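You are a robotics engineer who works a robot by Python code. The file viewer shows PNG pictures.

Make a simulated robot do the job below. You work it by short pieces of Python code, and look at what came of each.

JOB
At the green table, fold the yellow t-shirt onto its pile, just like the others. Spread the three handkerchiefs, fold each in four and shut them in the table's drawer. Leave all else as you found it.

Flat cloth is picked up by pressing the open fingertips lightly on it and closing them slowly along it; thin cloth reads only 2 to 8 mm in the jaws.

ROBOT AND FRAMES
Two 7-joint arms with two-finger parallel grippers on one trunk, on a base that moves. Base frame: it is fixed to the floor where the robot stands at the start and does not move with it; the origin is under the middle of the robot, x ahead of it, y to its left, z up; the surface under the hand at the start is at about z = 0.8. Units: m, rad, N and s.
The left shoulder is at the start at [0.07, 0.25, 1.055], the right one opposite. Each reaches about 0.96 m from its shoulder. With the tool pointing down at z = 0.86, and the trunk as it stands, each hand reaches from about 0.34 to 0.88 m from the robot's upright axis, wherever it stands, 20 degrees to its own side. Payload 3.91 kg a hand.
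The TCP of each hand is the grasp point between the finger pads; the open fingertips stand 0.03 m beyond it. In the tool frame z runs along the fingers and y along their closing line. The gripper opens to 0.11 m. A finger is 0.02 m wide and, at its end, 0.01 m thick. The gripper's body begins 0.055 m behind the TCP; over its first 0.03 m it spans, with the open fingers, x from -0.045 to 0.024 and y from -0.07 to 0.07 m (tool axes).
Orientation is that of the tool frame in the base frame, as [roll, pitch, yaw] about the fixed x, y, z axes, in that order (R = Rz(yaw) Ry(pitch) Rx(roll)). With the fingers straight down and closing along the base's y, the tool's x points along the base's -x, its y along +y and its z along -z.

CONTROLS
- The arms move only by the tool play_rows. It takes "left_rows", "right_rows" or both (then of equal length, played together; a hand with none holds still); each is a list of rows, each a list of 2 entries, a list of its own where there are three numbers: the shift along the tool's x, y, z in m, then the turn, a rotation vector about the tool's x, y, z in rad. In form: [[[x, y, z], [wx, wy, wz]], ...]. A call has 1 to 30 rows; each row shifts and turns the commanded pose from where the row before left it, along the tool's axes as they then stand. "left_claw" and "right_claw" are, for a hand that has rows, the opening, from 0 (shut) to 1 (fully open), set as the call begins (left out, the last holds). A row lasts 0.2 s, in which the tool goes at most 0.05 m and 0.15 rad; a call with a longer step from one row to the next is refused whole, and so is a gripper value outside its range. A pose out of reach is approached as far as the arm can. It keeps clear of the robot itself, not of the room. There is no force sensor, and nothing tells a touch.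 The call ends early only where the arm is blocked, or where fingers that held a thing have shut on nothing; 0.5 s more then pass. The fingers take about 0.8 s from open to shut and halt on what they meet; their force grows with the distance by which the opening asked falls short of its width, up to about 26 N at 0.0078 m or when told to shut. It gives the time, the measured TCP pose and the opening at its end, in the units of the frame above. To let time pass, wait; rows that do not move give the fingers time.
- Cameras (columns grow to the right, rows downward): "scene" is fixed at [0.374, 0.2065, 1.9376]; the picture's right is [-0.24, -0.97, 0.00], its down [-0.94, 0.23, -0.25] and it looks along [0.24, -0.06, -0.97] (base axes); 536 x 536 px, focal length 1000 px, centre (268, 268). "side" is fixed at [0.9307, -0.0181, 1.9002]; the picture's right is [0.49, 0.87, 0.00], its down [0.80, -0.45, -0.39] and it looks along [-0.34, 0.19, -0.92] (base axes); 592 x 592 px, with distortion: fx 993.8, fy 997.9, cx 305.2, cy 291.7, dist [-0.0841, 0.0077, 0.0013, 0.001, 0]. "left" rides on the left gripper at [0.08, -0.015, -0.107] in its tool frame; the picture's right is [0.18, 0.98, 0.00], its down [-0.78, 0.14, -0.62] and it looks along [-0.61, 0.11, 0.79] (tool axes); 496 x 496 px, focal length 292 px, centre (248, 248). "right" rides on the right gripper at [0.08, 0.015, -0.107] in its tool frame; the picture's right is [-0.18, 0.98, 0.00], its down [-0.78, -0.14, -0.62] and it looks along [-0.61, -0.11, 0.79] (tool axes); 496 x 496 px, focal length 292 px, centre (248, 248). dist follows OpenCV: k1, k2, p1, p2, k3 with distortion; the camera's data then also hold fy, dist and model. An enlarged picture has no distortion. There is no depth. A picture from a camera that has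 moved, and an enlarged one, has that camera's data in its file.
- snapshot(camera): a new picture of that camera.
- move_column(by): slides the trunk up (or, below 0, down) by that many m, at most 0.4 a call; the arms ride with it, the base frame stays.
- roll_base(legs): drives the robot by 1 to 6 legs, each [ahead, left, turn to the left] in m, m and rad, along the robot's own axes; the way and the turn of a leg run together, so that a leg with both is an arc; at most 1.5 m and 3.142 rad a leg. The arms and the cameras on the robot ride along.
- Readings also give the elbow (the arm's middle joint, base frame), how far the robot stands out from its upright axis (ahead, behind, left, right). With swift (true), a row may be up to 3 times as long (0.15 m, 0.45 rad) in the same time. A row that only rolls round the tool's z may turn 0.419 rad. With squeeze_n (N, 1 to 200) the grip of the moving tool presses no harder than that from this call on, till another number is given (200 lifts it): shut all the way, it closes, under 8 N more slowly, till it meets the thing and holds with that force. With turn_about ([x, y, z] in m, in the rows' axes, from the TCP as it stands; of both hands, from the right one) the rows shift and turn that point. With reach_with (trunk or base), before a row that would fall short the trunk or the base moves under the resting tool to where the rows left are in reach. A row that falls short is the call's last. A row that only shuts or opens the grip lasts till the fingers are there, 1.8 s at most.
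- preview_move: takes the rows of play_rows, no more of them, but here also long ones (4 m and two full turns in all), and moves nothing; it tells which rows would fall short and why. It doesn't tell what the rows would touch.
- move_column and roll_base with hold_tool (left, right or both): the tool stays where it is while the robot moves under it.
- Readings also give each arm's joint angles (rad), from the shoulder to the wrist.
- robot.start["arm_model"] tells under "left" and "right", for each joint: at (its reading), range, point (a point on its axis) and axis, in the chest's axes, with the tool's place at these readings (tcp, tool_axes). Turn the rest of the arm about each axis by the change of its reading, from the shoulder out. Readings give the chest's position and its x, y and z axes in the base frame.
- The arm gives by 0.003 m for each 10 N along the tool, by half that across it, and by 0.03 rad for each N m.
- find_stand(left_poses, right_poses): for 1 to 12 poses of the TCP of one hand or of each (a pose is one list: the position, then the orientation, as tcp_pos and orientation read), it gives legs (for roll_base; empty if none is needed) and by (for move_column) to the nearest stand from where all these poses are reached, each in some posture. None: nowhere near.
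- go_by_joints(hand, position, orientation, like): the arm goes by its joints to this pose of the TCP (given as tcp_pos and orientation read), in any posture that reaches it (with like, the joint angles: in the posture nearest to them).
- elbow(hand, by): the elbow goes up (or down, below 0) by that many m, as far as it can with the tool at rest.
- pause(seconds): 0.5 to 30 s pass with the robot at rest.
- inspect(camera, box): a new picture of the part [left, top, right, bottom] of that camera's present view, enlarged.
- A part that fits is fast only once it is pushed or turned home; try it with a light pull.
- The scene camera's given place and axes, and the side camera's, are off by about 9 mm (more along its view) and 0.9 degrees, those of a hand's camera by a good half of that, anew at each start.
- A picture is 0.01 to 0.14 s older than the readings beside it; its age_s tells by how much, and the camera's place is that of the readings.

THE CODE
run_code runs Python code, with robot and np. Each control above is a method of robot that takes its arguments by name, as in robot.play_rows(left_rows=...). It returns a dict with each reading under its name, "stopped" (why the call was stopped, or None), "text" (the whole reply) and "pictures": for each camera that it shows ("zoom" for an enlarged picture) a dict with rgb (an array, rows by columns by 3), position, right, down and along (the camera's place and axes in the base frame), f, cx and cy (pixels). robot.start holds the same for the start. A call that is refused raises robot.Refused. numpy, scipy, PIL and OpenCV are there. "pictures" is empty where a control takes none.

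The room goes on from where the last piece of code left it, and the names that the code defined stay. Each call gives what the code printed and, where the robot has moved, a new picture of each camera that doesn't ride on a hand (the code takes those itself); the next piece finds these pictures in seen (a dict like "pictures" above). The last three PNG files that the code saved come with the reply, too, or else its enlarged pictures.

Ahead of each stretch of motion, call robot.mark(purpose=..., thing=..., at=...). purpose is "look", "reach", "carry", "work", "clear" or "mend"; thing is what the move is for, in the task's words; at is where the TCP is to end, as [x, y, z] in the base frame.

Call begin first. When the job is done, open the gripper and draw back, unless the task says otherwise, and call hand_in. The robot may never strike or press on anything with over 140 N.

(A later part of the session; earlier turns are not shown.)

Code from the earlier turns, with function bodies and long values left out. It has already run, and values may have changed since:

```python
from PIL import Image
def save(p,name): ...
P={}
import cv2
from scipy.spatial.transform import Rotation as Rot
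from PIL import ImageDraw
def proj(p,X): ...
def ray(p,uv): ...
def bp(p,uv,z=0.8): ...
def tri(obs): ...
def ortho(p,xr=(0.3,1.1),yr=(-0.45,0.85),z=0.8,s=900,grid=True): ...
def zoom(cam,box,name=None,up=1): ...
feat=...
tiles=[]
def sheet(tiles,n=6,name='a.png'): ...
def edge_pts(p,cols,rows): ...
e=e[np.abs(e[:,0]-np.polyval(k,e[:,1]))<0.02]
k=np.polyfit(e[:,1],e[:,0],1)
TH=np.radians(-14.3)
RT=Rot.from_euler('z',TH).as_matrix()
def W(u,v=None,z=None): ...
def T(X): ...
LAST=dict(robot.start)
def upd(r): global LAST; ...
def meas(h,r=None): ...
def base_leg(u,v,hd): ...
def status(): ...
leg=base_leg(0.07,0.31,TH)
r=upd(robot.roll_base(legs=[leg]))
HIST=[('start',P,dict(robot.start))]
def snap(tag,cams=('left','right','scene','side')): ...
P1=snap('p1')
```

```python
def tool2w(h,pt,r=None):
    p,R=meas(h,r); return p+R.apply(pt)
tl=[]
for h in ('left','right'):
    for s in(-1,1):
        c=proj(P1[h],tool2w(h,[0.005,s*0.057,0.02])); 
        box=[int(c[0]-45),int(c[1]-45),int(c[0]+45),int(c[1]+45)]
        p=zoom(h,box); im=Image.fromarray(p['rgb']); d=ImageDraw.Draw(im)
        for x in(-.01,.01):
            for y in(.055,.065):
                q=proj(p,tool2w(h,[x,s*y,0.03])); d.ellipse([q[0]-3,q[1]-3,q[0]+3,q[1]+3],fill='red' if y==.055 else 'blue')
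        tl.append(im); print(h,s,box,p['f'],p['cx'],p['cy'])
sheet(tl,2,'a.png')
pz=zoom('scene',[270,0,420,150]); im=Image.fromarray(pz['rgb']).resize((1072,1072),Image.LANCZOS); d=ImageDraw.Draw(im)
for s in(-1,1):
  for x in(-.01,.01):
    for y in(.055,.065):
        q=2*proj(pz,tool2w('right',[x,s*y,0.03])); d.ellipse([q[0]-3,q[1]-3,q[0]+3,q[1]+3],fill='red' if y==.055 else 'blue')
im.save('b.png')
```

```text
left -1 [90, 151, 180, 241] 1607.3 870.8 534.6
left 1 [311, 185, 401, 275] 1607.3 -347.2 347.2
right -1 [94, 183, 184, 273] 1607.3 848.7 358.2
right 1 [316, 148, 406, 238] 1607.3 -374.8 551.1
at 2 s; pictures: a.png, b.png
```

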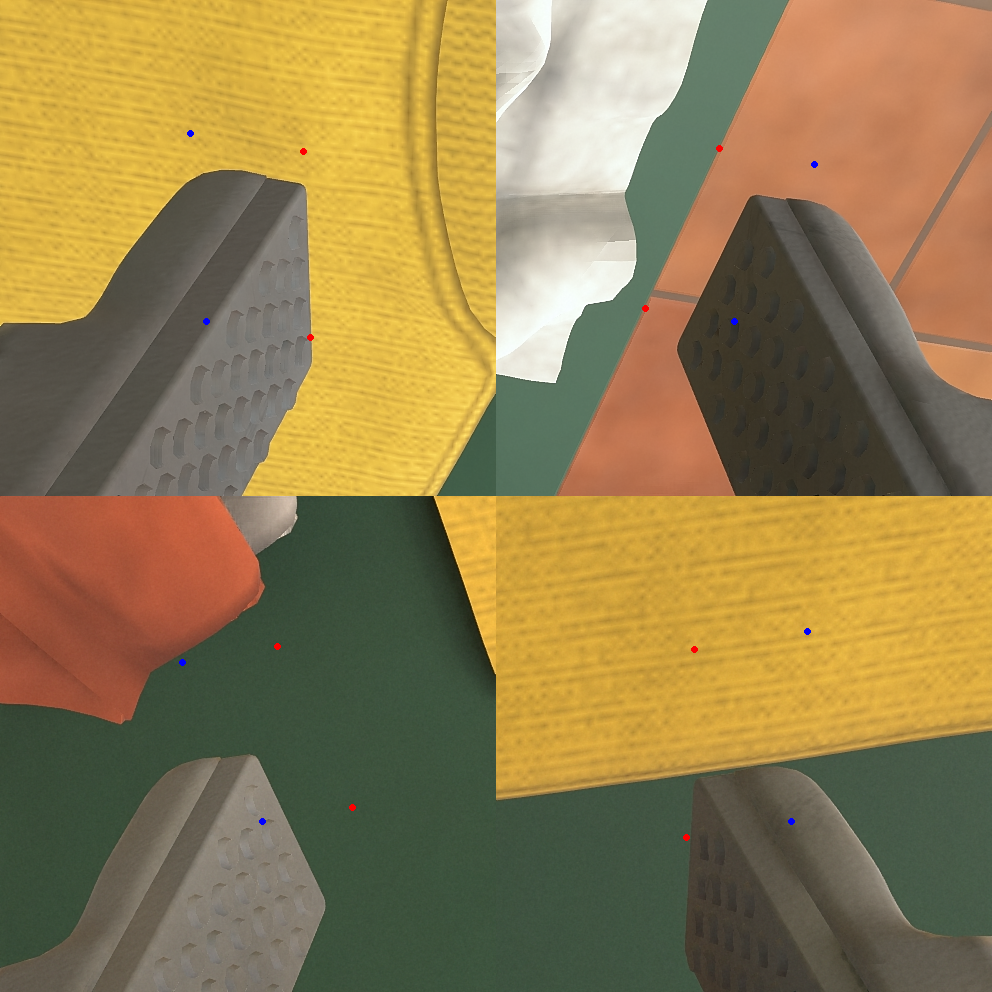

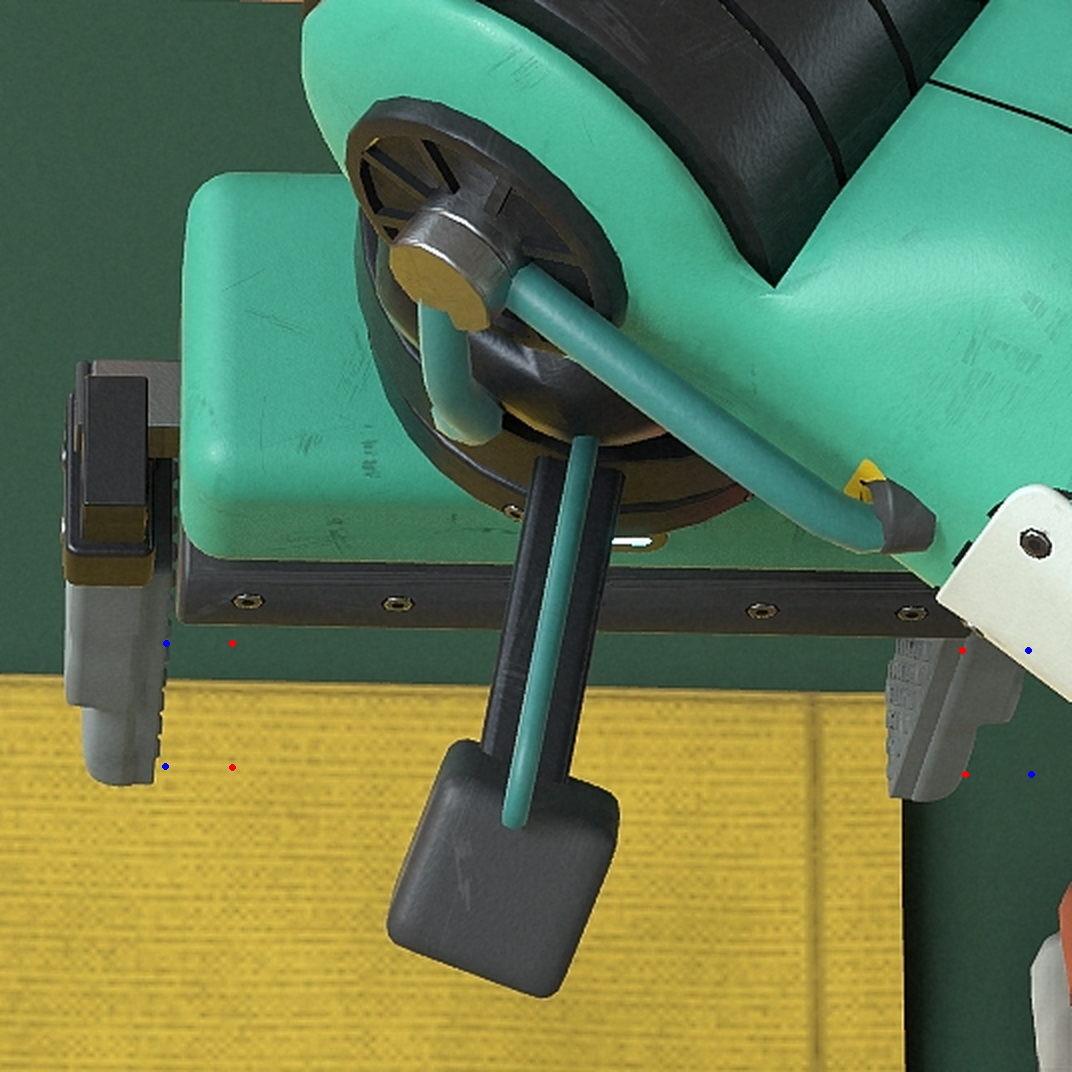

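```python
from scipy.optimize import least_squares
CAMS=['scene','side','left','right']
COR={c:np.zeros(6) for c in CAMS}
def corr(p,c,x=None):
    x=COR[c] if x is None else x
    M=np.stack([p['right'],p['down'],p['along']],1); U,_,Vt=np.linalg.svd(M); M=U@Vt
    M2=M@Rot.from_rotvec(x[:3]).as_matrix()
    q=dict(p); q['position']=p['position']+M@x[3:]; q['right'],q['down'],q['along']=M2[:,0],M2[:,1],M2[:,2]
    return q
OBS=[]  # (name, cam, pic, uv, sigma px)
feat['pitN']['scene']=(172,361.8); feat['pitF']['scene']=(184.3,91.3); feat['pitF']['right']=(493,279.8); feat['pitN']['side']=(362.8,297.8); feat['pitF']['side']=(445.5,578.5)
feat['slvN2']['scene']=(101.5,442); feat['hemF']['scene']=(396.5,97)
for n,o in feat.items():
    for c,uv in o.items(): OBS.append((n,c,P[c],uv,0.8))
OBS.append(('slvF2','scene',P['scene'],(127,21),0.8))
for n,uv in {'colN':(399,252),'colF':(385,422),'wh':(437,194),'pk2':(468,77)}.items(): OBS.append((n,'left',P1['left'],np.array(uv)/2,0.8))
for n,uv in {'hemF':(373,444),'slvF1':(842,439),'pitF':(886,373)}.items(): OBS.append((n,'right',P1['right'],np.array(uv)/2,0.8))
OBS.append(('slvF2','right',P1['right'],(494,251),2))
# pile points
OBS+= [('pileCol','right',P['right'],(236,259.5),1),('pileCol','right',P1['right'],(117.5,224),1),
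       ('pileSh','right',P['right'],(275,246.5),1.5),('pileSh','right',P1['right'],(142,201),1.5),('pileSh','scene',P1['scene'],(420,123),1.5),
       ('pileCol','scene',P1['scene'],(442,113),6)]
TOBS=[] # (tool point key, hand, reading, cam, pic, uv, sigma)
rd=HIST[1][2]
def zo(u,v,cx,cy): return (248+(u-cx)/5.511,248+(v-cy)/5.511)
for h,s,cx,cy,a,b in [('left',-1,870.8,534.6,(306,184),(312,368)),('left',1,-347.2,347.2,(256,195),(181,349)),('right',-1,848.7,358.2,(256,258),(326,411)),('right',1,-374.8,551.1,(199,283),(190,470))]:
    TOBS.append((('tip',1,s),h,rd,h,P1[h],zo(*a,cx,cy),0.6)); TOBS.append((('tip',-1,s),h,rd,h,P1[h],zo(*b,cx,cy),0.8))
for h,L in {'left':[(131,652),(324,675),(744,723),(900,741)],'right':[(92,779),(246,767),(664,731),(857,715)]}.items():
    for k,uv in zip([('a',-1),('b',-1),('b',1),('a',1)],L): TOBS.append((k,h,rd,h,P1[h],np.array(uv)/2,0.7))
sc=lambda u,v:(270+u/7.147,v/7.147)
for k,uv in [(('a',1),(248,601)),(('b',1),(398,604)),(('b',-1),(762,610)),(('a',-1),(911,613)),(('tip',1,1),(153,784)),(('tip',1,-1),(891,798))]:
    TOBS.append((k,'right',rd,'scene',P1['scene'],sc(*uv),0.4))
FLAT={'hemN','hemF','pitN','pitF','slvN1','slvN2','slvF1','slvF2','colN','colF','wh','pk1','pk2'}
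def BA(verbose=True):
    names=sorted({o[0] for o in OBS}); 
    X0=[]
    for n in names:
        ob=[(corr(o[2],o[1]),o[3]) for o in OBS if o[0]==n]
        X0.append(bp(*ob[0],0.805) if (n in FLAT or len(ob)<2) else tri(ob)[0])
    poses=sorted({(o[1],tuple(o[2]['position'].round(4))) for o in OBS if o[1] in('left','right')}|{(t[3],tuple(t[4]['position'].round(4))) for t in TOBS if t[3] in('left','right')})
    tp=sorted({(t[1],tuple(t[2][t[1]+'_tcp_pos'])) for t in TOBS if t[3] in('scene','side')})
    x0=np.r_[np.concatenate([COR[c] for c in CAMS]),[0.024,-0.06,0.048,0.027,0.055,0.01,0.804],np.ravel(X0),np.zeros(6*len(poses)),np.zeros(3*len(tp))]
    nn=len(names)
    def f(x):
        C={c:x[6*i:6*i+6] for i,c in enumerate(CAMS)}; g=x[24:31]; X=x[31:31+3*nn].reshape(-1,3); E=x[31+3*nn:31+3*nn+6*len(poses)].reshape(-1,6); F=x[31+3*nn+6*len(poses):].reshape(-1,3)
        res=[]
        for n,c,p,uv,s in OBS:
            k=C[c]
            if c in('left','right'): k=k+E[poses.index((c,tuple(p['position'].round(4))))]
            res+=list((proj(corr(p,c,k),X[names.index(n)])-uv)/s)
        for k,h,rd,c,p,uv,s in TOBS:
            pt=[k[1]*g[5],k[2]*(g[4]-0.055+rd[h+'_grip_width']/2),0.03] if k[0]=='tip' else [g[0],k[1]*(g[2] if k[0]=='a' else g[3]),g[1]]
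            Xw=tool2w(h,pt,rd)
            if c in('scene','side'): Xw=Xw+F[tp.index((h,tuple(rd[h+'_tcp_pos'])))]
            res+=list((proj(corr(p,c,C[c]),Xw)-uv)/s)
        for c in CAMS:
            s=1 if c in('scene','side') else 0.6
            res+=list(C[c]/(np.array([.011,.011,.011,.007,.007,.012])*s))
        res+=[(g[0]-0.024)/0.002,(g[4]-0.055)/0.0007,(g[5]-0.01)/0.0007]
        for i,n in enumerate(names):
            if n in FLAT: res.append((X[i,2]-g[6])/0.002)
            else: res.append((X[i,2]-0.82)/0.5)
        res+=list((E/np.array([.003,.003,.003,.002,.002,.002])).ravel())+list(F.ravel()/0.002)
        return np.array(res)
    s=least_squares(f,x0,loss='soft_l1',x_scale=0.01)
    x=s.x
    for i,c in enumerate(CAMS): COR[c]=x[6*i:6*i+6]
    PT={n:x[31+3*i:34+3*i] for i,n in enumerate(names)}
    if verbose:
        for c in CAMS: print(c,np.degrees(COR[c][:3]).round(2),(COR[c][3:]*1000).round(1))
        print('g',x[24:31].round(4),'rms',np.sqrt((s.fun**2).mean()),'max',np.abs(s.fun).max())
        for n in names: print(n,T(PT[n]).round(4))
    return PT
PT=BA()
ortho(corr(P1['left'],'left'),z=0.805,xr=(0.55,1.2),yr=(0.3,0.8),s=1500).save('a.png')
```

```text
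scene [ 0.51  0.73 -0.42] [-2.7  9.9 -6.4]
side [-0.34 -0.24 -0.22] [-0.5 -0.9 -2.6]
left [ 0.09 -0.32 -0.51] [-0.6 -3.6  2.5]
right [ 0.43  0.11 -0.83] [  0.9 -10.2   1.1]
g [ 0.0231 -0.0637  0.046   0.0252  0.0557  0.0099  0.8001] rms 0.5551644692132812 max 2.6944553876538535
colF [0.711 0.579 0.799]
colN [0.6031 0.5801 0.7984]
hemF [0.8205 0.1249 0.8008]
hemN [0.4858 0.1289 0.7998]
pileCol [0.7962 0.0661 0.8273]
pileSh [0.7722 0.1036 0.8334]
pitF [0.8238 0.3876 0.8002]
pitN [0.4865 0.3913 0.799 ]
pk1 [0.378  0.6048 0.8014]
pk2 [0.5193 0.6057 0.7993]
slvF1 [0.8596 0.3726 0.8008]
slvF2 [0.9184 0.4628 0.8005]
slvN1 [0.452  0.3758 0.8007]
slvN2 [0.3941 0.4681 0.8004]
wh [0.5701 0.5973 0.8   ]
at 2 s; pictures: a.png
```

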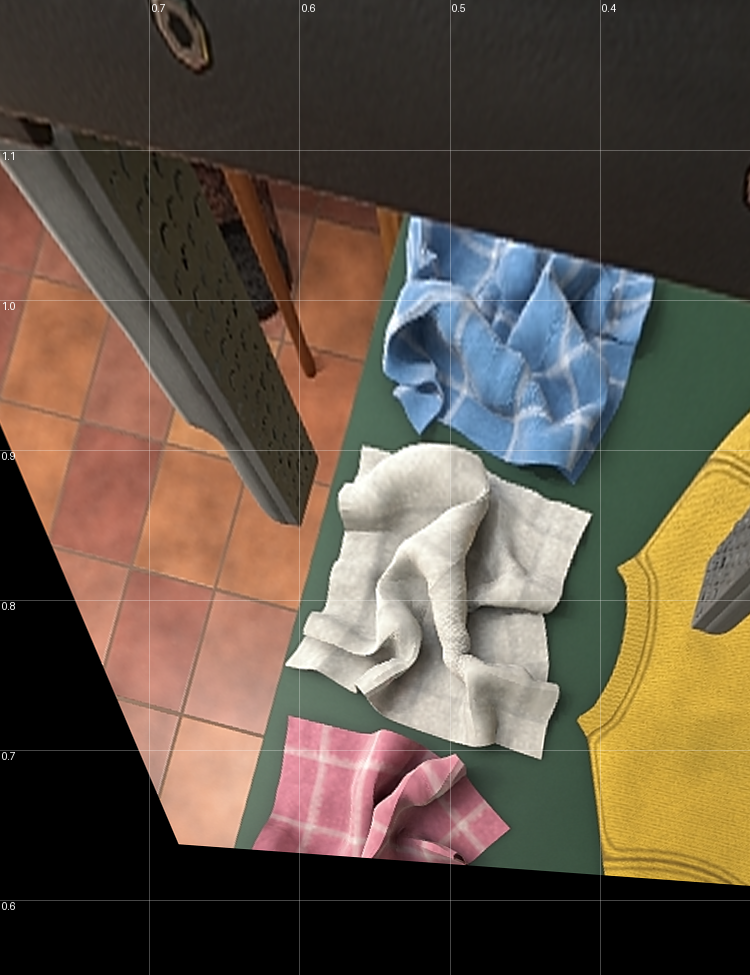

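```python
def omap(p,c,ur=(0.3,1.0),vr=(-0.15,0.85),z=0.8,s=1100,step=0.05,pts=()):
    p=corr(p,c)
    us=ur[1]-np.arange(int((ur[1]-ur[0])*s))/s; vs=vr[1]-np.arange(int((vr[1]-vr[0])*s))/s
    U,V=np.meshgrid(us,vs,indexing='ij')
    uv=proj(p,np.stack([U,V,np.full_like(U,z)],-1)@RT.T).astype(np.float32)
    im=Image.fromarray(cv2.remap(p['rgb'],uv[...,0]-0.5,uv[...,1]-0.5,cv2.INTER_CUBIC))
    d=ImageDraw.Draw(im,'RGBA')
    if step:
        for x in np.arange(np.ceil(ur[0]/step-1e-6)*step,ur[1],step):
            r=(ur[1]-x)*s; d.line([(0,r),(im.width,r)],fill=(255,255,255,60)); d.text((2,r),f'{x:.2f}',fill='white')
        for y in np.arange(np.ceil(vr[0]/step-1e-6)*step,vr[1],step):
            cc=(vr[1]-y)*s; d.line([(cc,0),(cc,im.height)],fill=(255,255,255,60)); d.text((cc+2,2),f'{y:.2f}',fill='white')
    for q in pts:
        x=(vr[1]-q[1])*s; y=(ur[1]-q[0])*s; d.ellipse([x-3,y-3,x+3,y+3],fill='red')
    return im
sheet([omap(P['right'],'right',(0.5,0.85),(-0.17,0.18),0.832,1600),omap(P1['right'],'right',(0.5,0.85),(-0.17,0.18),0.832,1600),omap(P1['scene'],'scene',(0.5,0.85),(-0.17,0.18),0.832,1600),omap(P1['side'],'side',(0.5,0.85),(-0.17,0.18),0.832,1600)],2,'a.png')
omap(P1['scene'],'scene',(0.3,1.0),(-0.05,0.65),0.8,1500).save('b.png')
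```

```text
at 2 s; pictures: a.png, b.png
```

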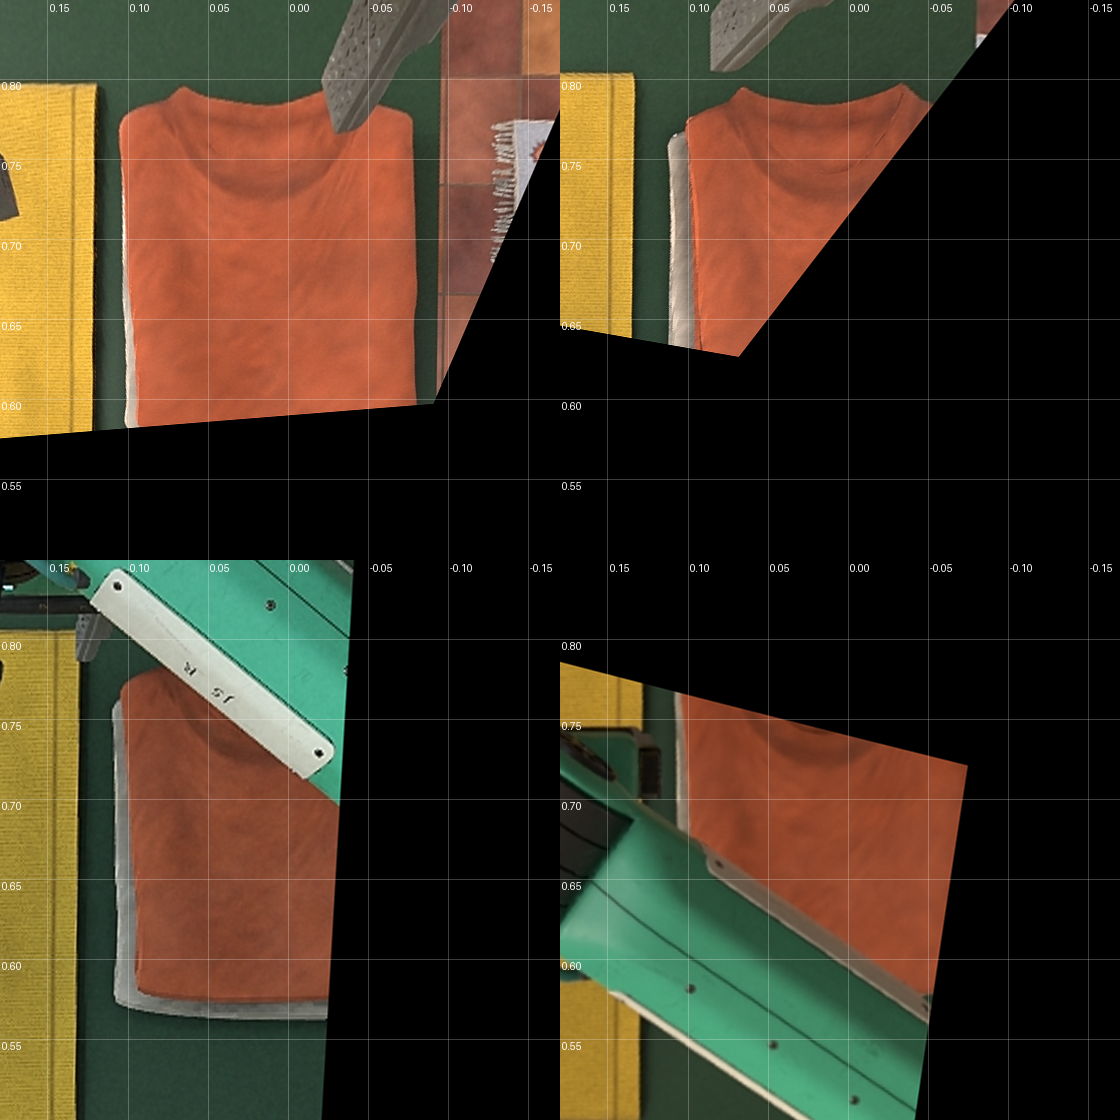

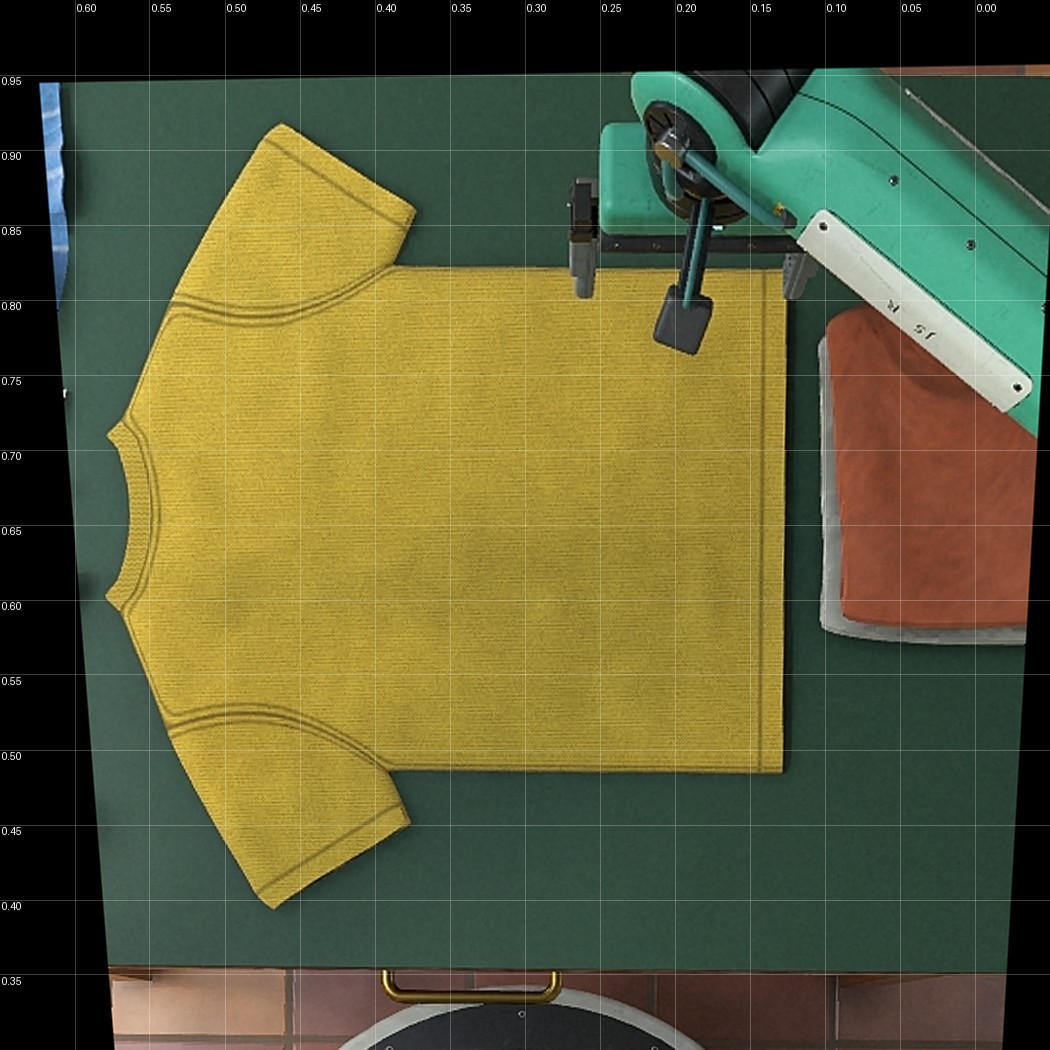

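```python
from scipy.interpolate import PchipInterpolator, CubicSpline
from scipy.spatial.transform import RotationSpline, Slerp
RTr=Rot.from_matrix(RT)
R0=Rot.from_matrix(np.diag([-1.,1,-1]))
def ori(yaw,lean=0,toward=0):
    """yaw: deg about vertical (0: tool x=-u); body leans by `lean` deg toward azimuth `toward` (deg, table frame)"""
    a=np.radians(toward); ax=np.array([-np.sin(a),np.cos(a),0])
    return Rot.from_rotvec(ax*np.radians(lean))*Rot.from_euler('z',yaw,degrees=True)*R0
TIP=np.array([0,0,0.03])
def tip_meas(h):
    p,R=meas(h); R=RTr.inv()*R; return T(p)+R.apply(TIP),R
CMD={}
def sync(hs=('left','right')):
    for h in hs: CMD[h]=tip_meas(h)
sync()
def tcpW(pose): return W(pose[0]-pose[1].apply(TIP))
def mkpath(start,wps,ts=None):
    ps=np.array([start[0]]+[w[0] for w in wps],float); Rs=[start[1]]
    for w in wps: Rs.append(w[1] if w[1] is not None else Rs[-1])
    if ts is None:
        d=np.array([max(np.linalg.norm(ps[i+1]-ps[i]),0.25*(Rs[i].inv()*Rs[i+1]).magnitude(),1e-4) for i in range(len(wps))])
        ts=np.r_[0,np.cumsum(d)]/d.sum()
    ts=np.array(ts,float)
    f=PchipInterpolator(ts,ps); s=Slerp(ts,Rot.concatenate(Rs))
    return lambda t:(f(np.clip(t,0,1)),s(np.clip(t,0,1)))
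def ease(n,a=0.2):
    t=np.linspace(0,1,400); v=np.minimum(1,np.minimum(t/a+0.25,(1-t)/a+0.2)); s=np.cumsum(v); s=(s-s[0])/(s[-1]-s[0])
    return np.interp(np.arange(1,n+1)/n,t,s)
def rows_of(start,poses):
    rows=[]; p,R=start
    for q,S in poses:
        a=p-R.apply(TIP); b=q-S.apply(TIP)
        rows.append([R.inv().apply(b-a).tolist(),(R.inv()*S).as_rotvec().tolist()]); p,R=q,S
    return rows
def plan(paths,step=0.045,rot=0.145,nmin=1,start=None):
    start=start or CMD
    for n in range(nmin,200):
        ts=ease(n) if n>2 else np.arange(1,n+1)/n
        poses={h:[f(t) for t in ts] for h,f in paths.items()}
        rows={h:rows_of(start[h],poses[h]) for h in paths}
        if all(np.linalg.norm(r[0])<=step and np.linalg.norm(r[1])<=rot for h in rows for r in rows[h]): return poses,rows
def move(left=None,right=None,lw=None,rw=None,ts=None,step=0.045,rot=0.145,nmin=1,hold=0,preview=False,quiet=False,**kw):
    paths={}
    for h,w in(('left',left),('right',right)):
        if w is not None: paths[h]=w if callable(w) else mkpath(CMD[h],w,ts.get(h) if isinstance(ts,dict) else ts)
    poses,rows=plan(paths,step,rot,nmin)
    for h in rows:
        rows[h]+= [[[0,0,0],[0,0,0]]]*hold; poses[h]+=[poses[h][-1]]*hold
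    n=len(next(iter(rows.values())))
    if preview:
        if n>30:
            idx=np.linspace(0,n-1,30).round().astype(int); rows={h:rows_of(CMD[h],[poses[h][i] for i in idx]) for h in rows}
        r=robot.preview_move(**{h+'_rows':rows[h] for h in rows}); print(n,'rows:',r['text']); return r
    for i in range(0,n,30):
        a={h+'_rows':rows[h][i:i+30] for h in rows}
        if i==0:
            if lw is not None: a['left_claw']=lw/0.11
            if rw is not None: a['right_claw']=rw/0.11
        r=upd(robot.play_rows(**a,**kw))
        for h in rows: CMD[h]=poses[h][min(i+30,n)-1]
        if r['stopped']:
            print('STOPPED',r['stopped'],r['text']); break
    if not quiet: rep(rows.keys(),n)
    return r
def rep(hs=('left','right'),n=None):
    for h in hs:
        p,R=tip_meas(h); print(h,'tip',p.round(4),'err mm',((p-CMD[h][0])*1000).round(1),'rot',np.degrees((R*CMD[h][1].inv()).as_rotvec()).round(1),'w',LAST[h+'_grip_width'],'q',np.round(LAST[h+'_joint angles'],2))
    print('rows',n,'t',LAST['time_s'],'chest z',LAST['chest position'][2])
def A(*a): return np.array(a,float)
def mark(purpose,thing,pose): robot.mark(purpose=purpose,thing=thing,at=tcpW(pose).round(4).tolist())
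ZT=0.797
gL=(A(0.410,0.462,ZT+0.035),ori(-90,2,180)); gR=(A(0.498,0.145,ZT+0.035),ori(-90,2,180))
move(left=[gL,(A(0.43,0.462,ZT),None),(A(0.56,0.462,ZT+0.11),ori(-90,15,0)),(A(0.69,0.462,ZT+0.012),ori(-90,35,0))],
     right=[gR,(A(0.515,0.145,ZT),None),(A(0.56,0.145,ZT+0.04),ori(-90,15,0)),(A(0.605,0.145,ZT+0.012),ori(-90,35,0))],ts=[0,.5,.6,.8,1],preview=True)
print(T(bp(corr(P1['side'],'side'),(240,85),0.95)))
```

```text
28 rows: every row is in reach
[0.25668235 0.30362945 0.95      ]
at 2 s; pictures: scene, side
```

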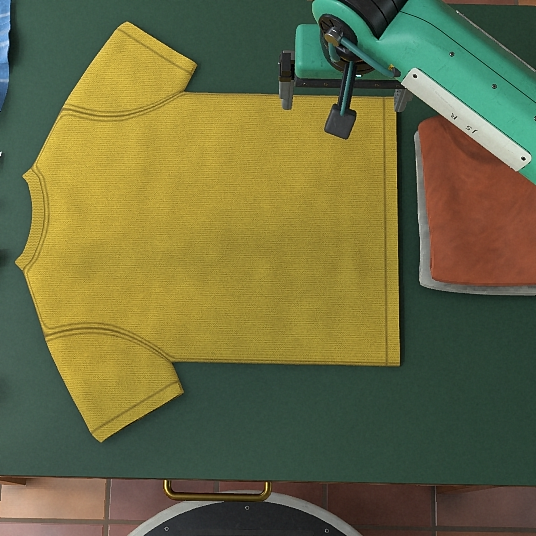

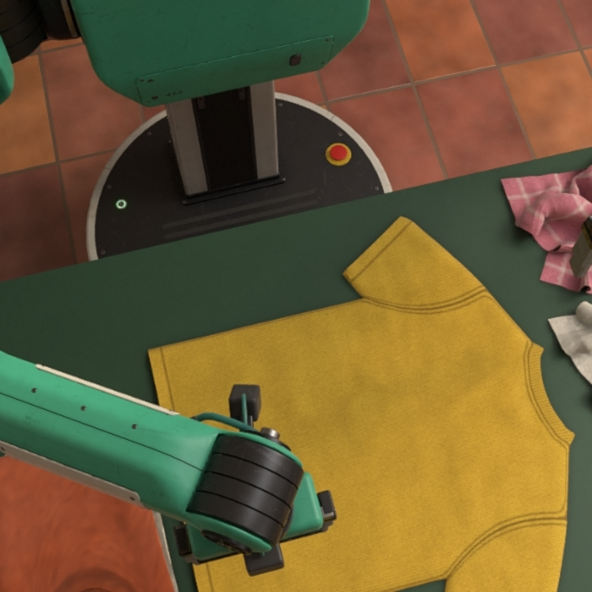

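```python
mark('reach','yellow t-shirt',gL)
move(left=[gL],right=[gR],lw=0.04,rw=0.04)
P2=snap('p2')
def hands(Q,name='h.png',pts=()):
    tl=[]
    for h in('left','right'):
        im=Image.fromarray(Q[h]['rgb']).resize((744,744),Image.LANCZOS); d=ImageDraw.Draw(im)
        for q in pts:
            x,y=1.5*proj(corr(Q[h],h),W(q)); d.ellipse([x-3,y-3,x+3,y+3],fill='red')
        tl.append(im)
    sheet(tl,2,name)
hands(P2,pts=[T(v) for v in PT.values()])
```

```text
left tip [0.4124 0.4625 0.8317] err mm [ 2.4  0.5 -0.3] rot [-0.   0.2  0.2] w 0.0405 q [ 1.81  0.78 -1.83  2.52  1.57 -1.39  0.15]
right tip [0.4976 0.1461 0.8319] err mm [-0.4  1.1 -0.1] rot [-0.   0.2  0.2] w 0.0401 q [ 1.59  0.81 -1.6   2.29 -1.6   1.55 -0.1 ]
rows 13 t 6.0 chest z 1.0553
at 6 s; pictures: scene, side, h.png
```

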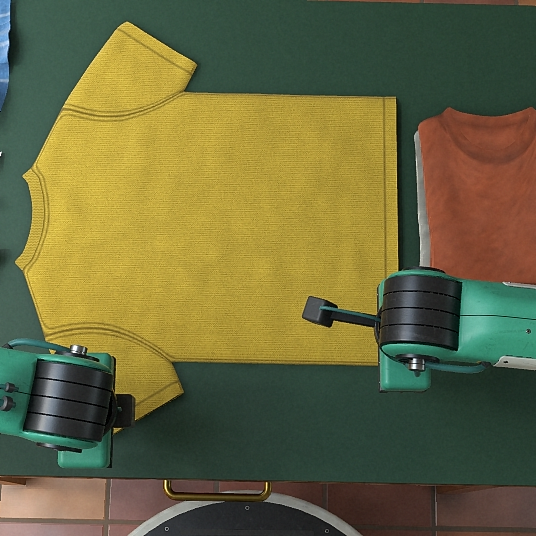

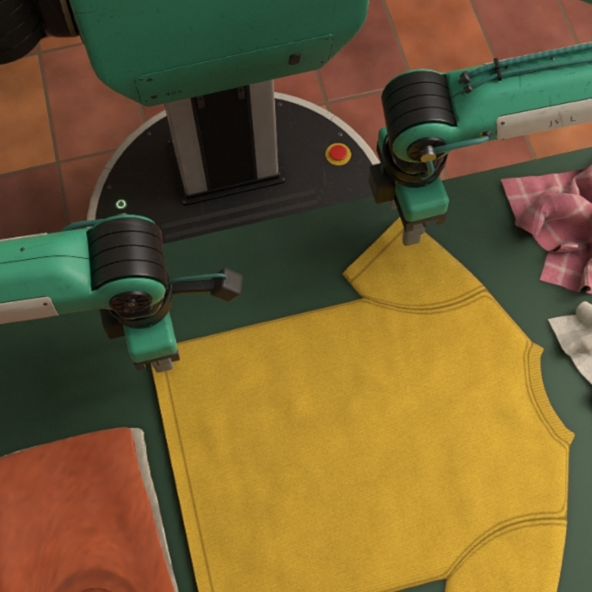

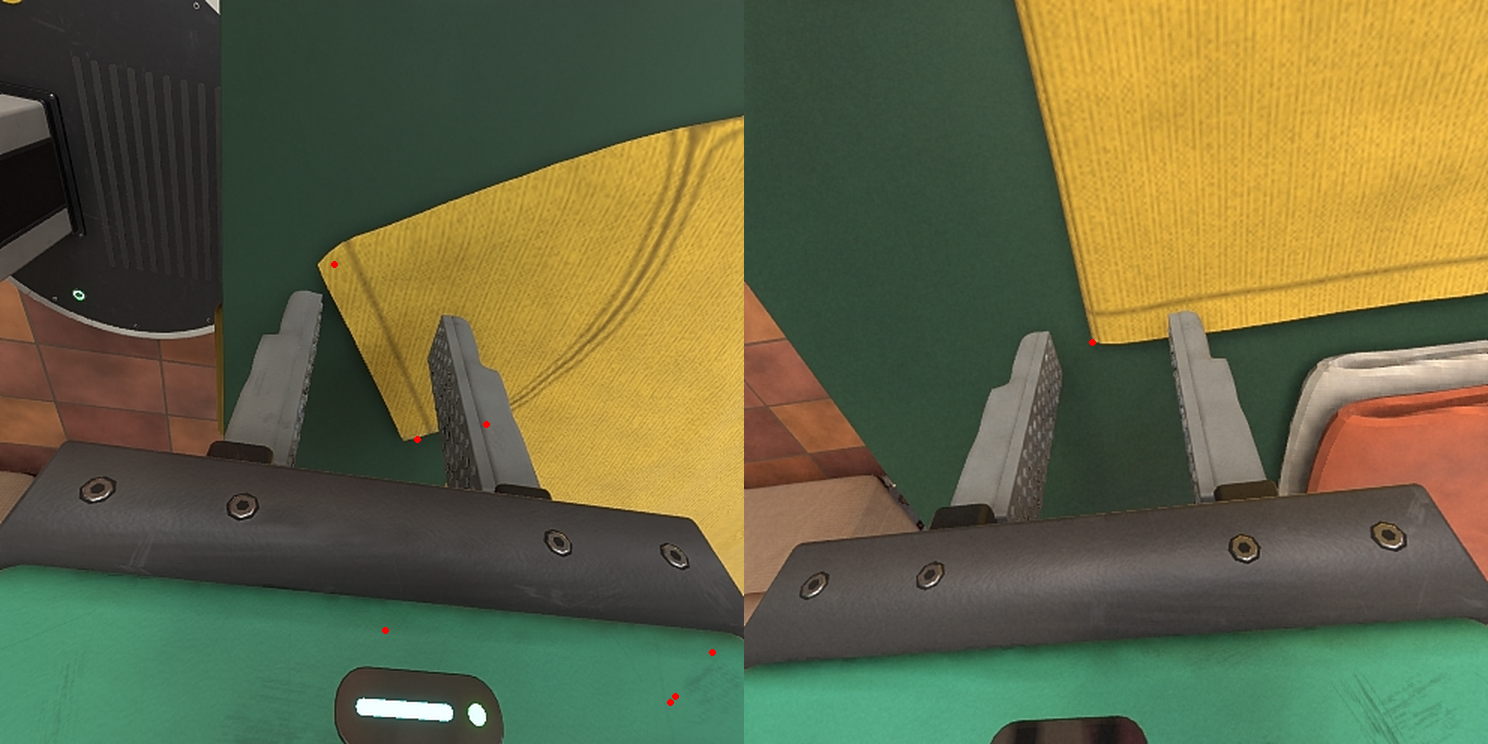

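```python
gL=(A(0.410,0.453,0.797),gL[1]); gR=(A(0.4995,0.145,0.797),gR[1])
mark('reach','yellow t-shirt',gL)
move(left=[(gL[0]+A(0,0,0.012),None),gL],right=[(gR[0]+A(0,0,0.012),None),gR],ts=[0,0.5,1],nmin=5)
def closeups(name='h.png',hs=('left','right'),half=75):
    tl=[]; Q={}
    for h in hs:
        c={'left':(255,225),'right':(245,235)}[h]
        p=zoom(h,[c[0]-half,c[1]-half,c[0]+half,c[1]+half]); Q[h]=p; tl.append(Image.fromarray(p['rgb']).resize((700,700),Image.LANCZOS))
    sheet(tl,len(hs),name); return Q
closeups();
```

```text
left tip [0.4107 0.454  0.7988] err mm [0.7 1.  1.8] rot [-0.   0.1  0.3] w 0.0403 q [ 1.75  0.74 -1.89  2.5   1.45 -1.35  0.2 ]
right tip [0.4989 0.146  0.8022] err mm [-0.6  1.   5.2] rot [-0.1 -0.3  0.2] w 0.0401 q [ 1.53  0.81 -1.63  2.28 -1.69  1.52 -0.1 ]
rows 5 t 7.3 chest z 1.0556
at 7 s; pictures: scene, side, h.png
```

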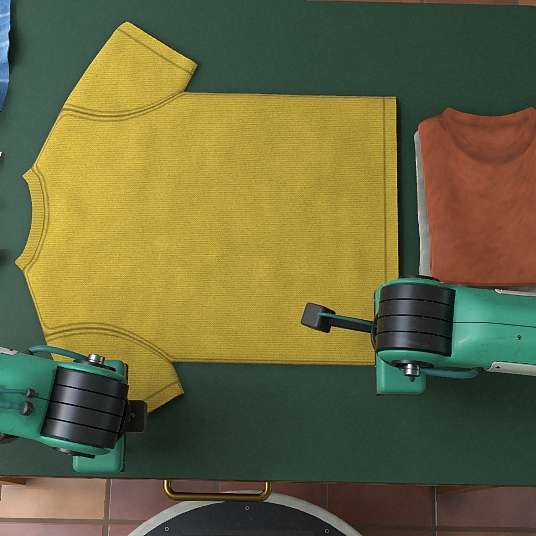

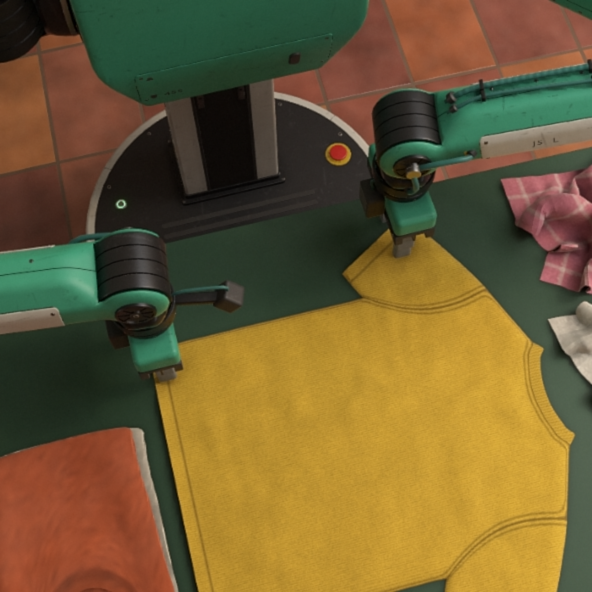

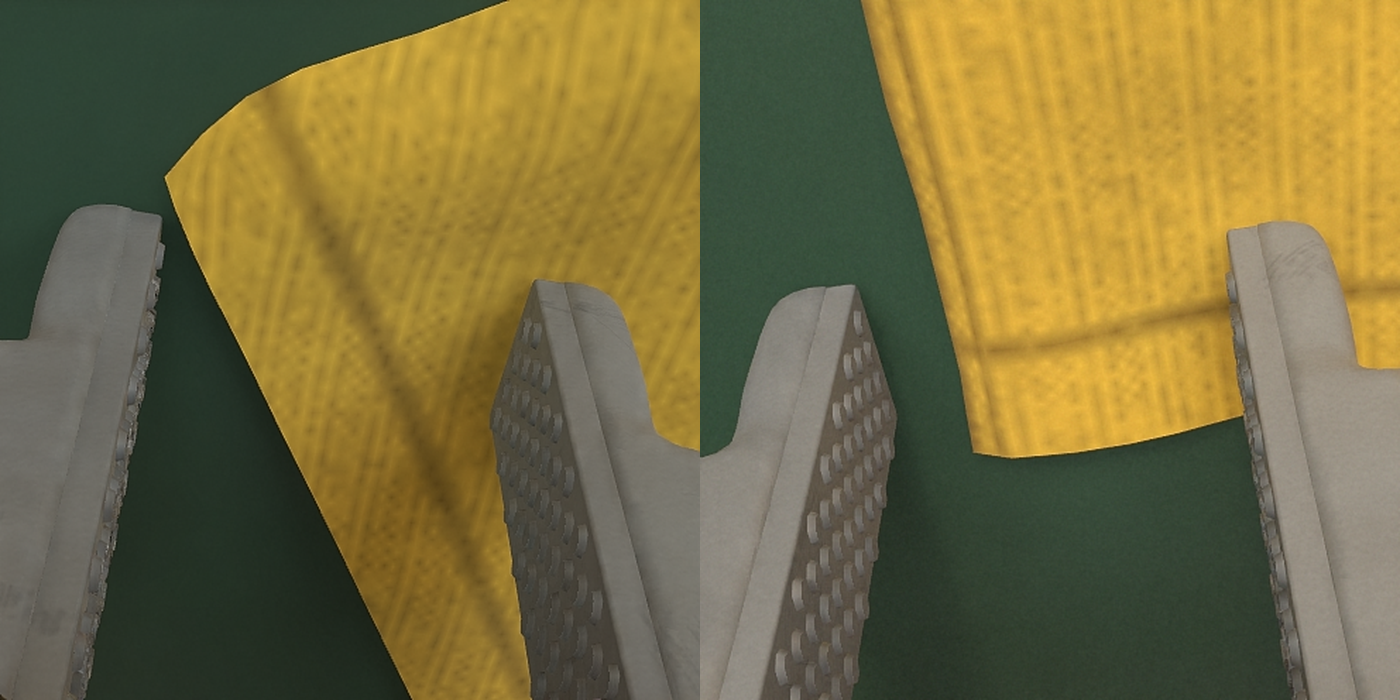

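```python
mark('reach','yellow t-shirt',(A(0.425,0.453,0.797),gL[1]))
move(left=[(A(0.417,0.453,0.7972),None)],right=[(A(0.5065,0.145,0.8005),None)],lw=0.026,rw=0.026,nmin=1,hold=1,squeeze_n=7)
closeups();
```

```text
left tip [0.4187 0.4536 0.7987] err mm [1.7 0.6 1.5] rot [-0.1  0.   0.2] w 0.0296 q [ 1.75  0.74 -1.89  2.49  1.46 -1.35  0.18]
right tip [0.5066 0.1462 0.8026] err mm [0.1 1.2 2.1] rot [-0.1 -0.4  0.1] w 0.0279 q [ 1.55  0.81 -1.65  2.26 -1.68  1.51 -0.12]
rows 2 t 8.2 chest z 1.0537
at 9 s; pictures: scene, side, h.png
```

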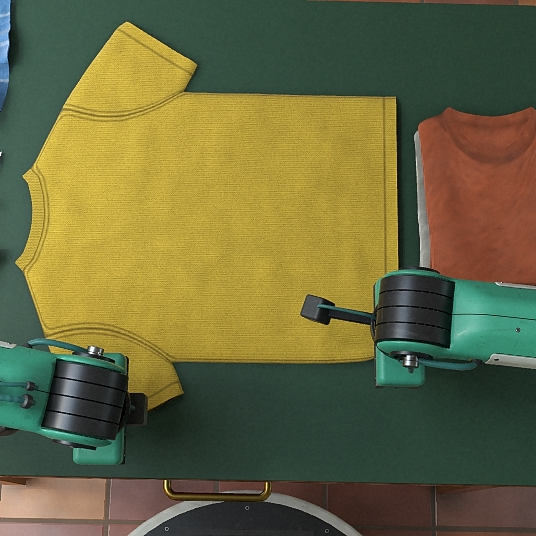

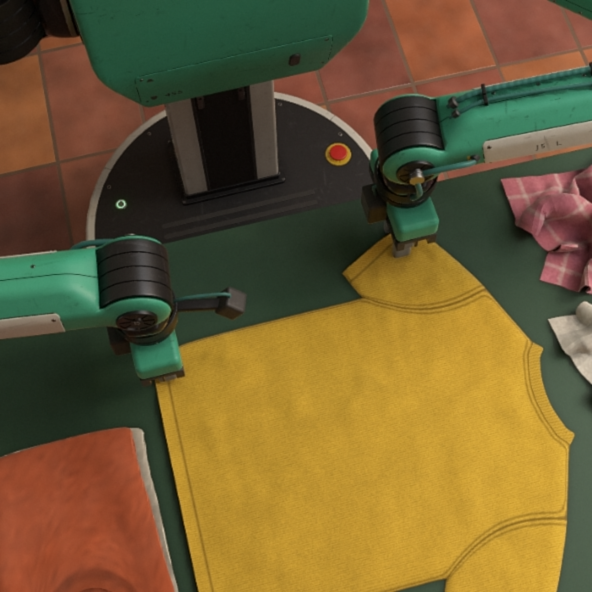

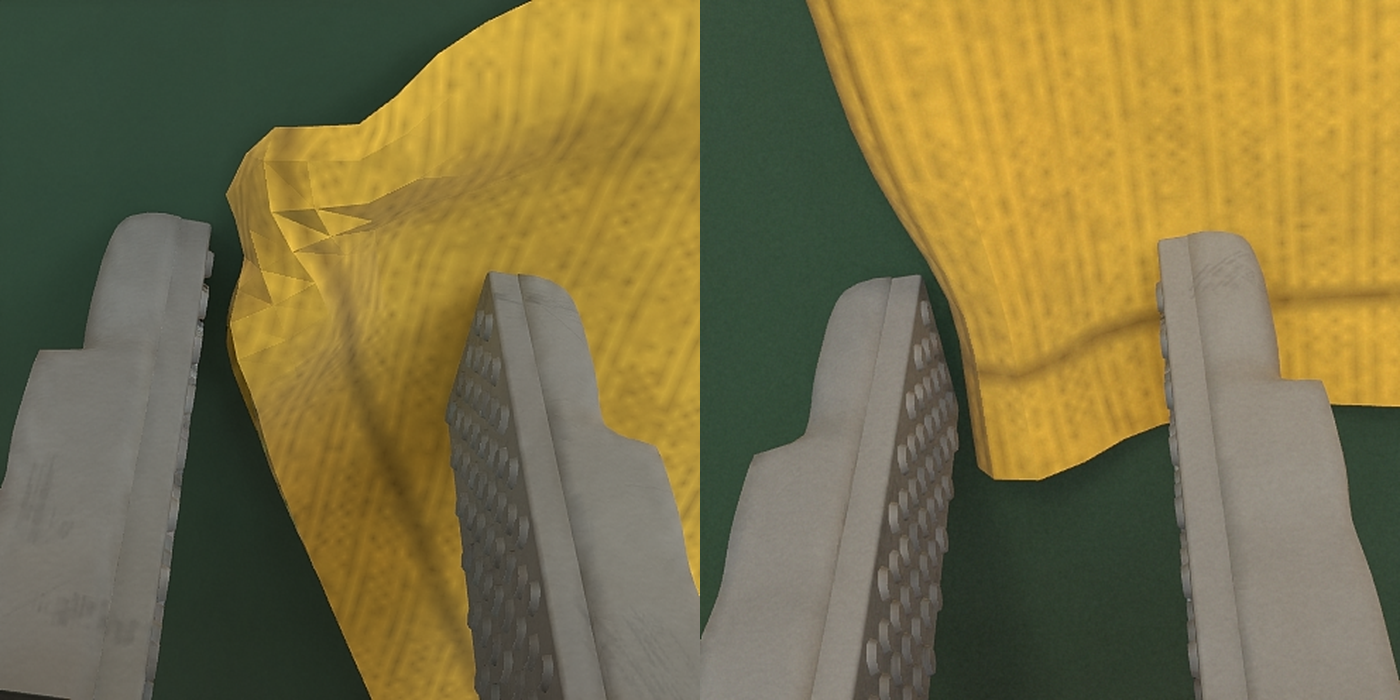

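```python
move(left=[(A(0.425,0.453,0.7976),None)],right=[(A(0.5155,0.145,0.8012),None)],lw=0.0,rw=0.0,nmin=2,hold=3,squeeze_n=20)
closeups();
```

```text
left tip [0.4258 0.4536 0.7994] err mm [0.8 0.6 1.8] rot [-0.1 -0.1  0.1] w 0.0027 q [ 1.75  0.74 -1.89  2.47  1.47 -1.35  0.15]
right tip [0.5155 0.1461 0.8031] err mm [-0.   1.1  1.9] rot [ 0.  -0.3  0.1] w 0.0042 q [ 1.55  0.8  -1.64  2.24 -1.68  1.51 -0.14]
rows 5 t 10.1 chest z 1.0538
at 10 s; pictures: scene, side, h.png
```

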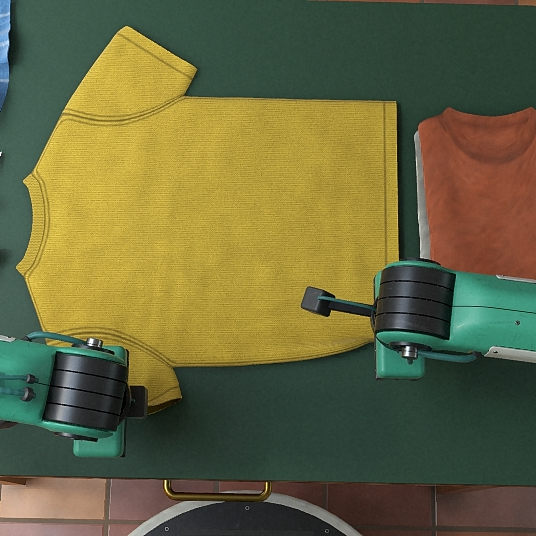

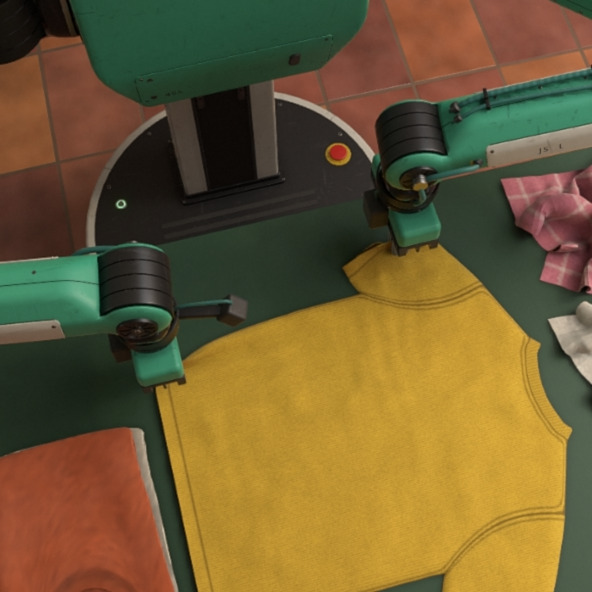

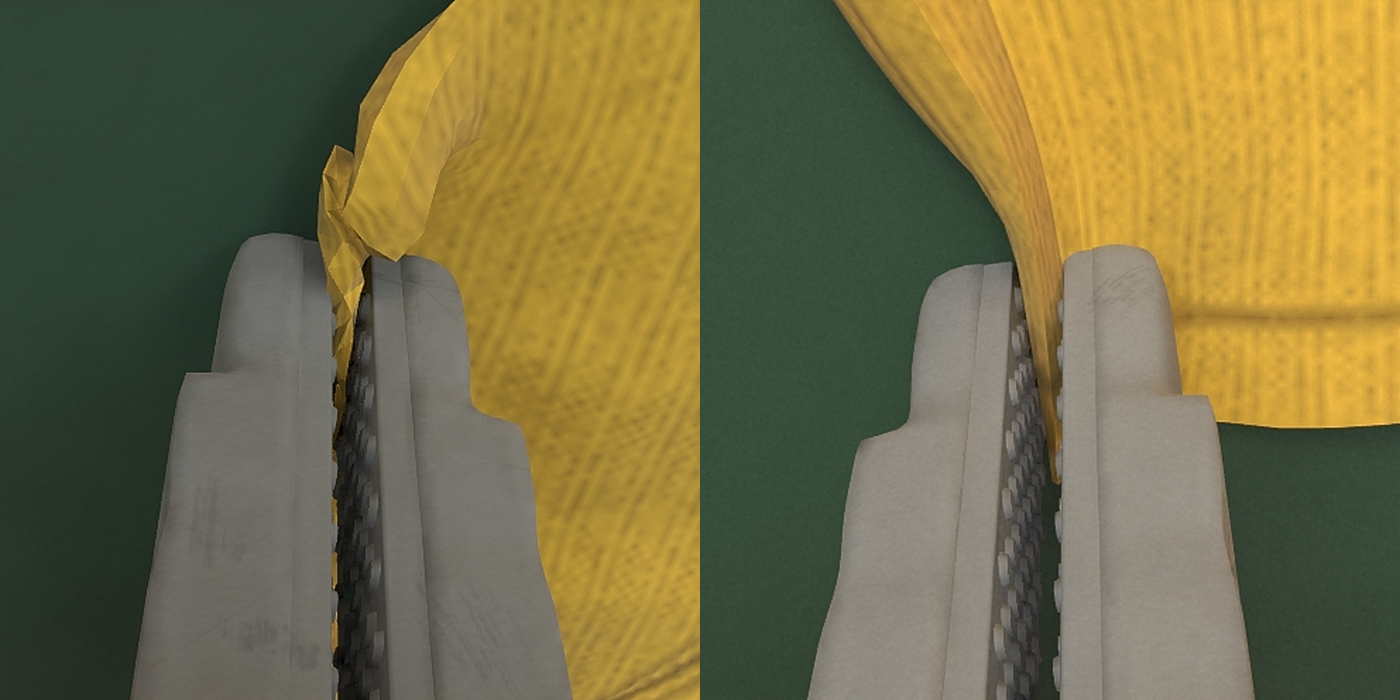

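```python
def arc(start,end,Rend,hk=0.85,n=8):
    p0,Rs=start; sl=Slerp([0,1],Rot.concatenate([Rs,Rend])); d=end-p0; r=np.linalg.norm(d[:2])/2
    def f(t):
        t=float(np.clip(t,0,1)); a=np.pi*t; s=0.75*(1-np.cos(a))/2+0.25*t
        return p0+d*s+A(0,0,hk*r*np.sin(a)),sl(t)
    return f
eL=(A(0.679,0.455,0.816),ori(-90,35,0)); eR=(A(0.603,0.145,0.819),ori(-90,35,0))
mark('work','yellow t-shirt',eL)
move(left=arc(CMD['left'],*eL,hk=0.78),right=arc(CMD['right'],*eR,hk=0.72),step=0.028)
P3=snap('p3'); hands(P3)
```

```text
left tip [0.6791 0.4558 0.8167] err mm [0.1 0.8 0.7] rot [-0.  -0.2 -0. ] w 0.0027 q [ 1.61  0.39 -1.8   1.16  2.1  -1.83 -0.8 ]
right tip [0.6026 0.1455 0.8194] err mm [-0.4  0.5  0.4] rot [ 0.2  0.1 -0.1] w 0.004 q [ 1.55  0.56 -1.68  1.5  -1.09  1.81 -0.61]
rows 16 t 14.5 chest z 1.0571
at 15 s; pictures: scene, side, h.png
```

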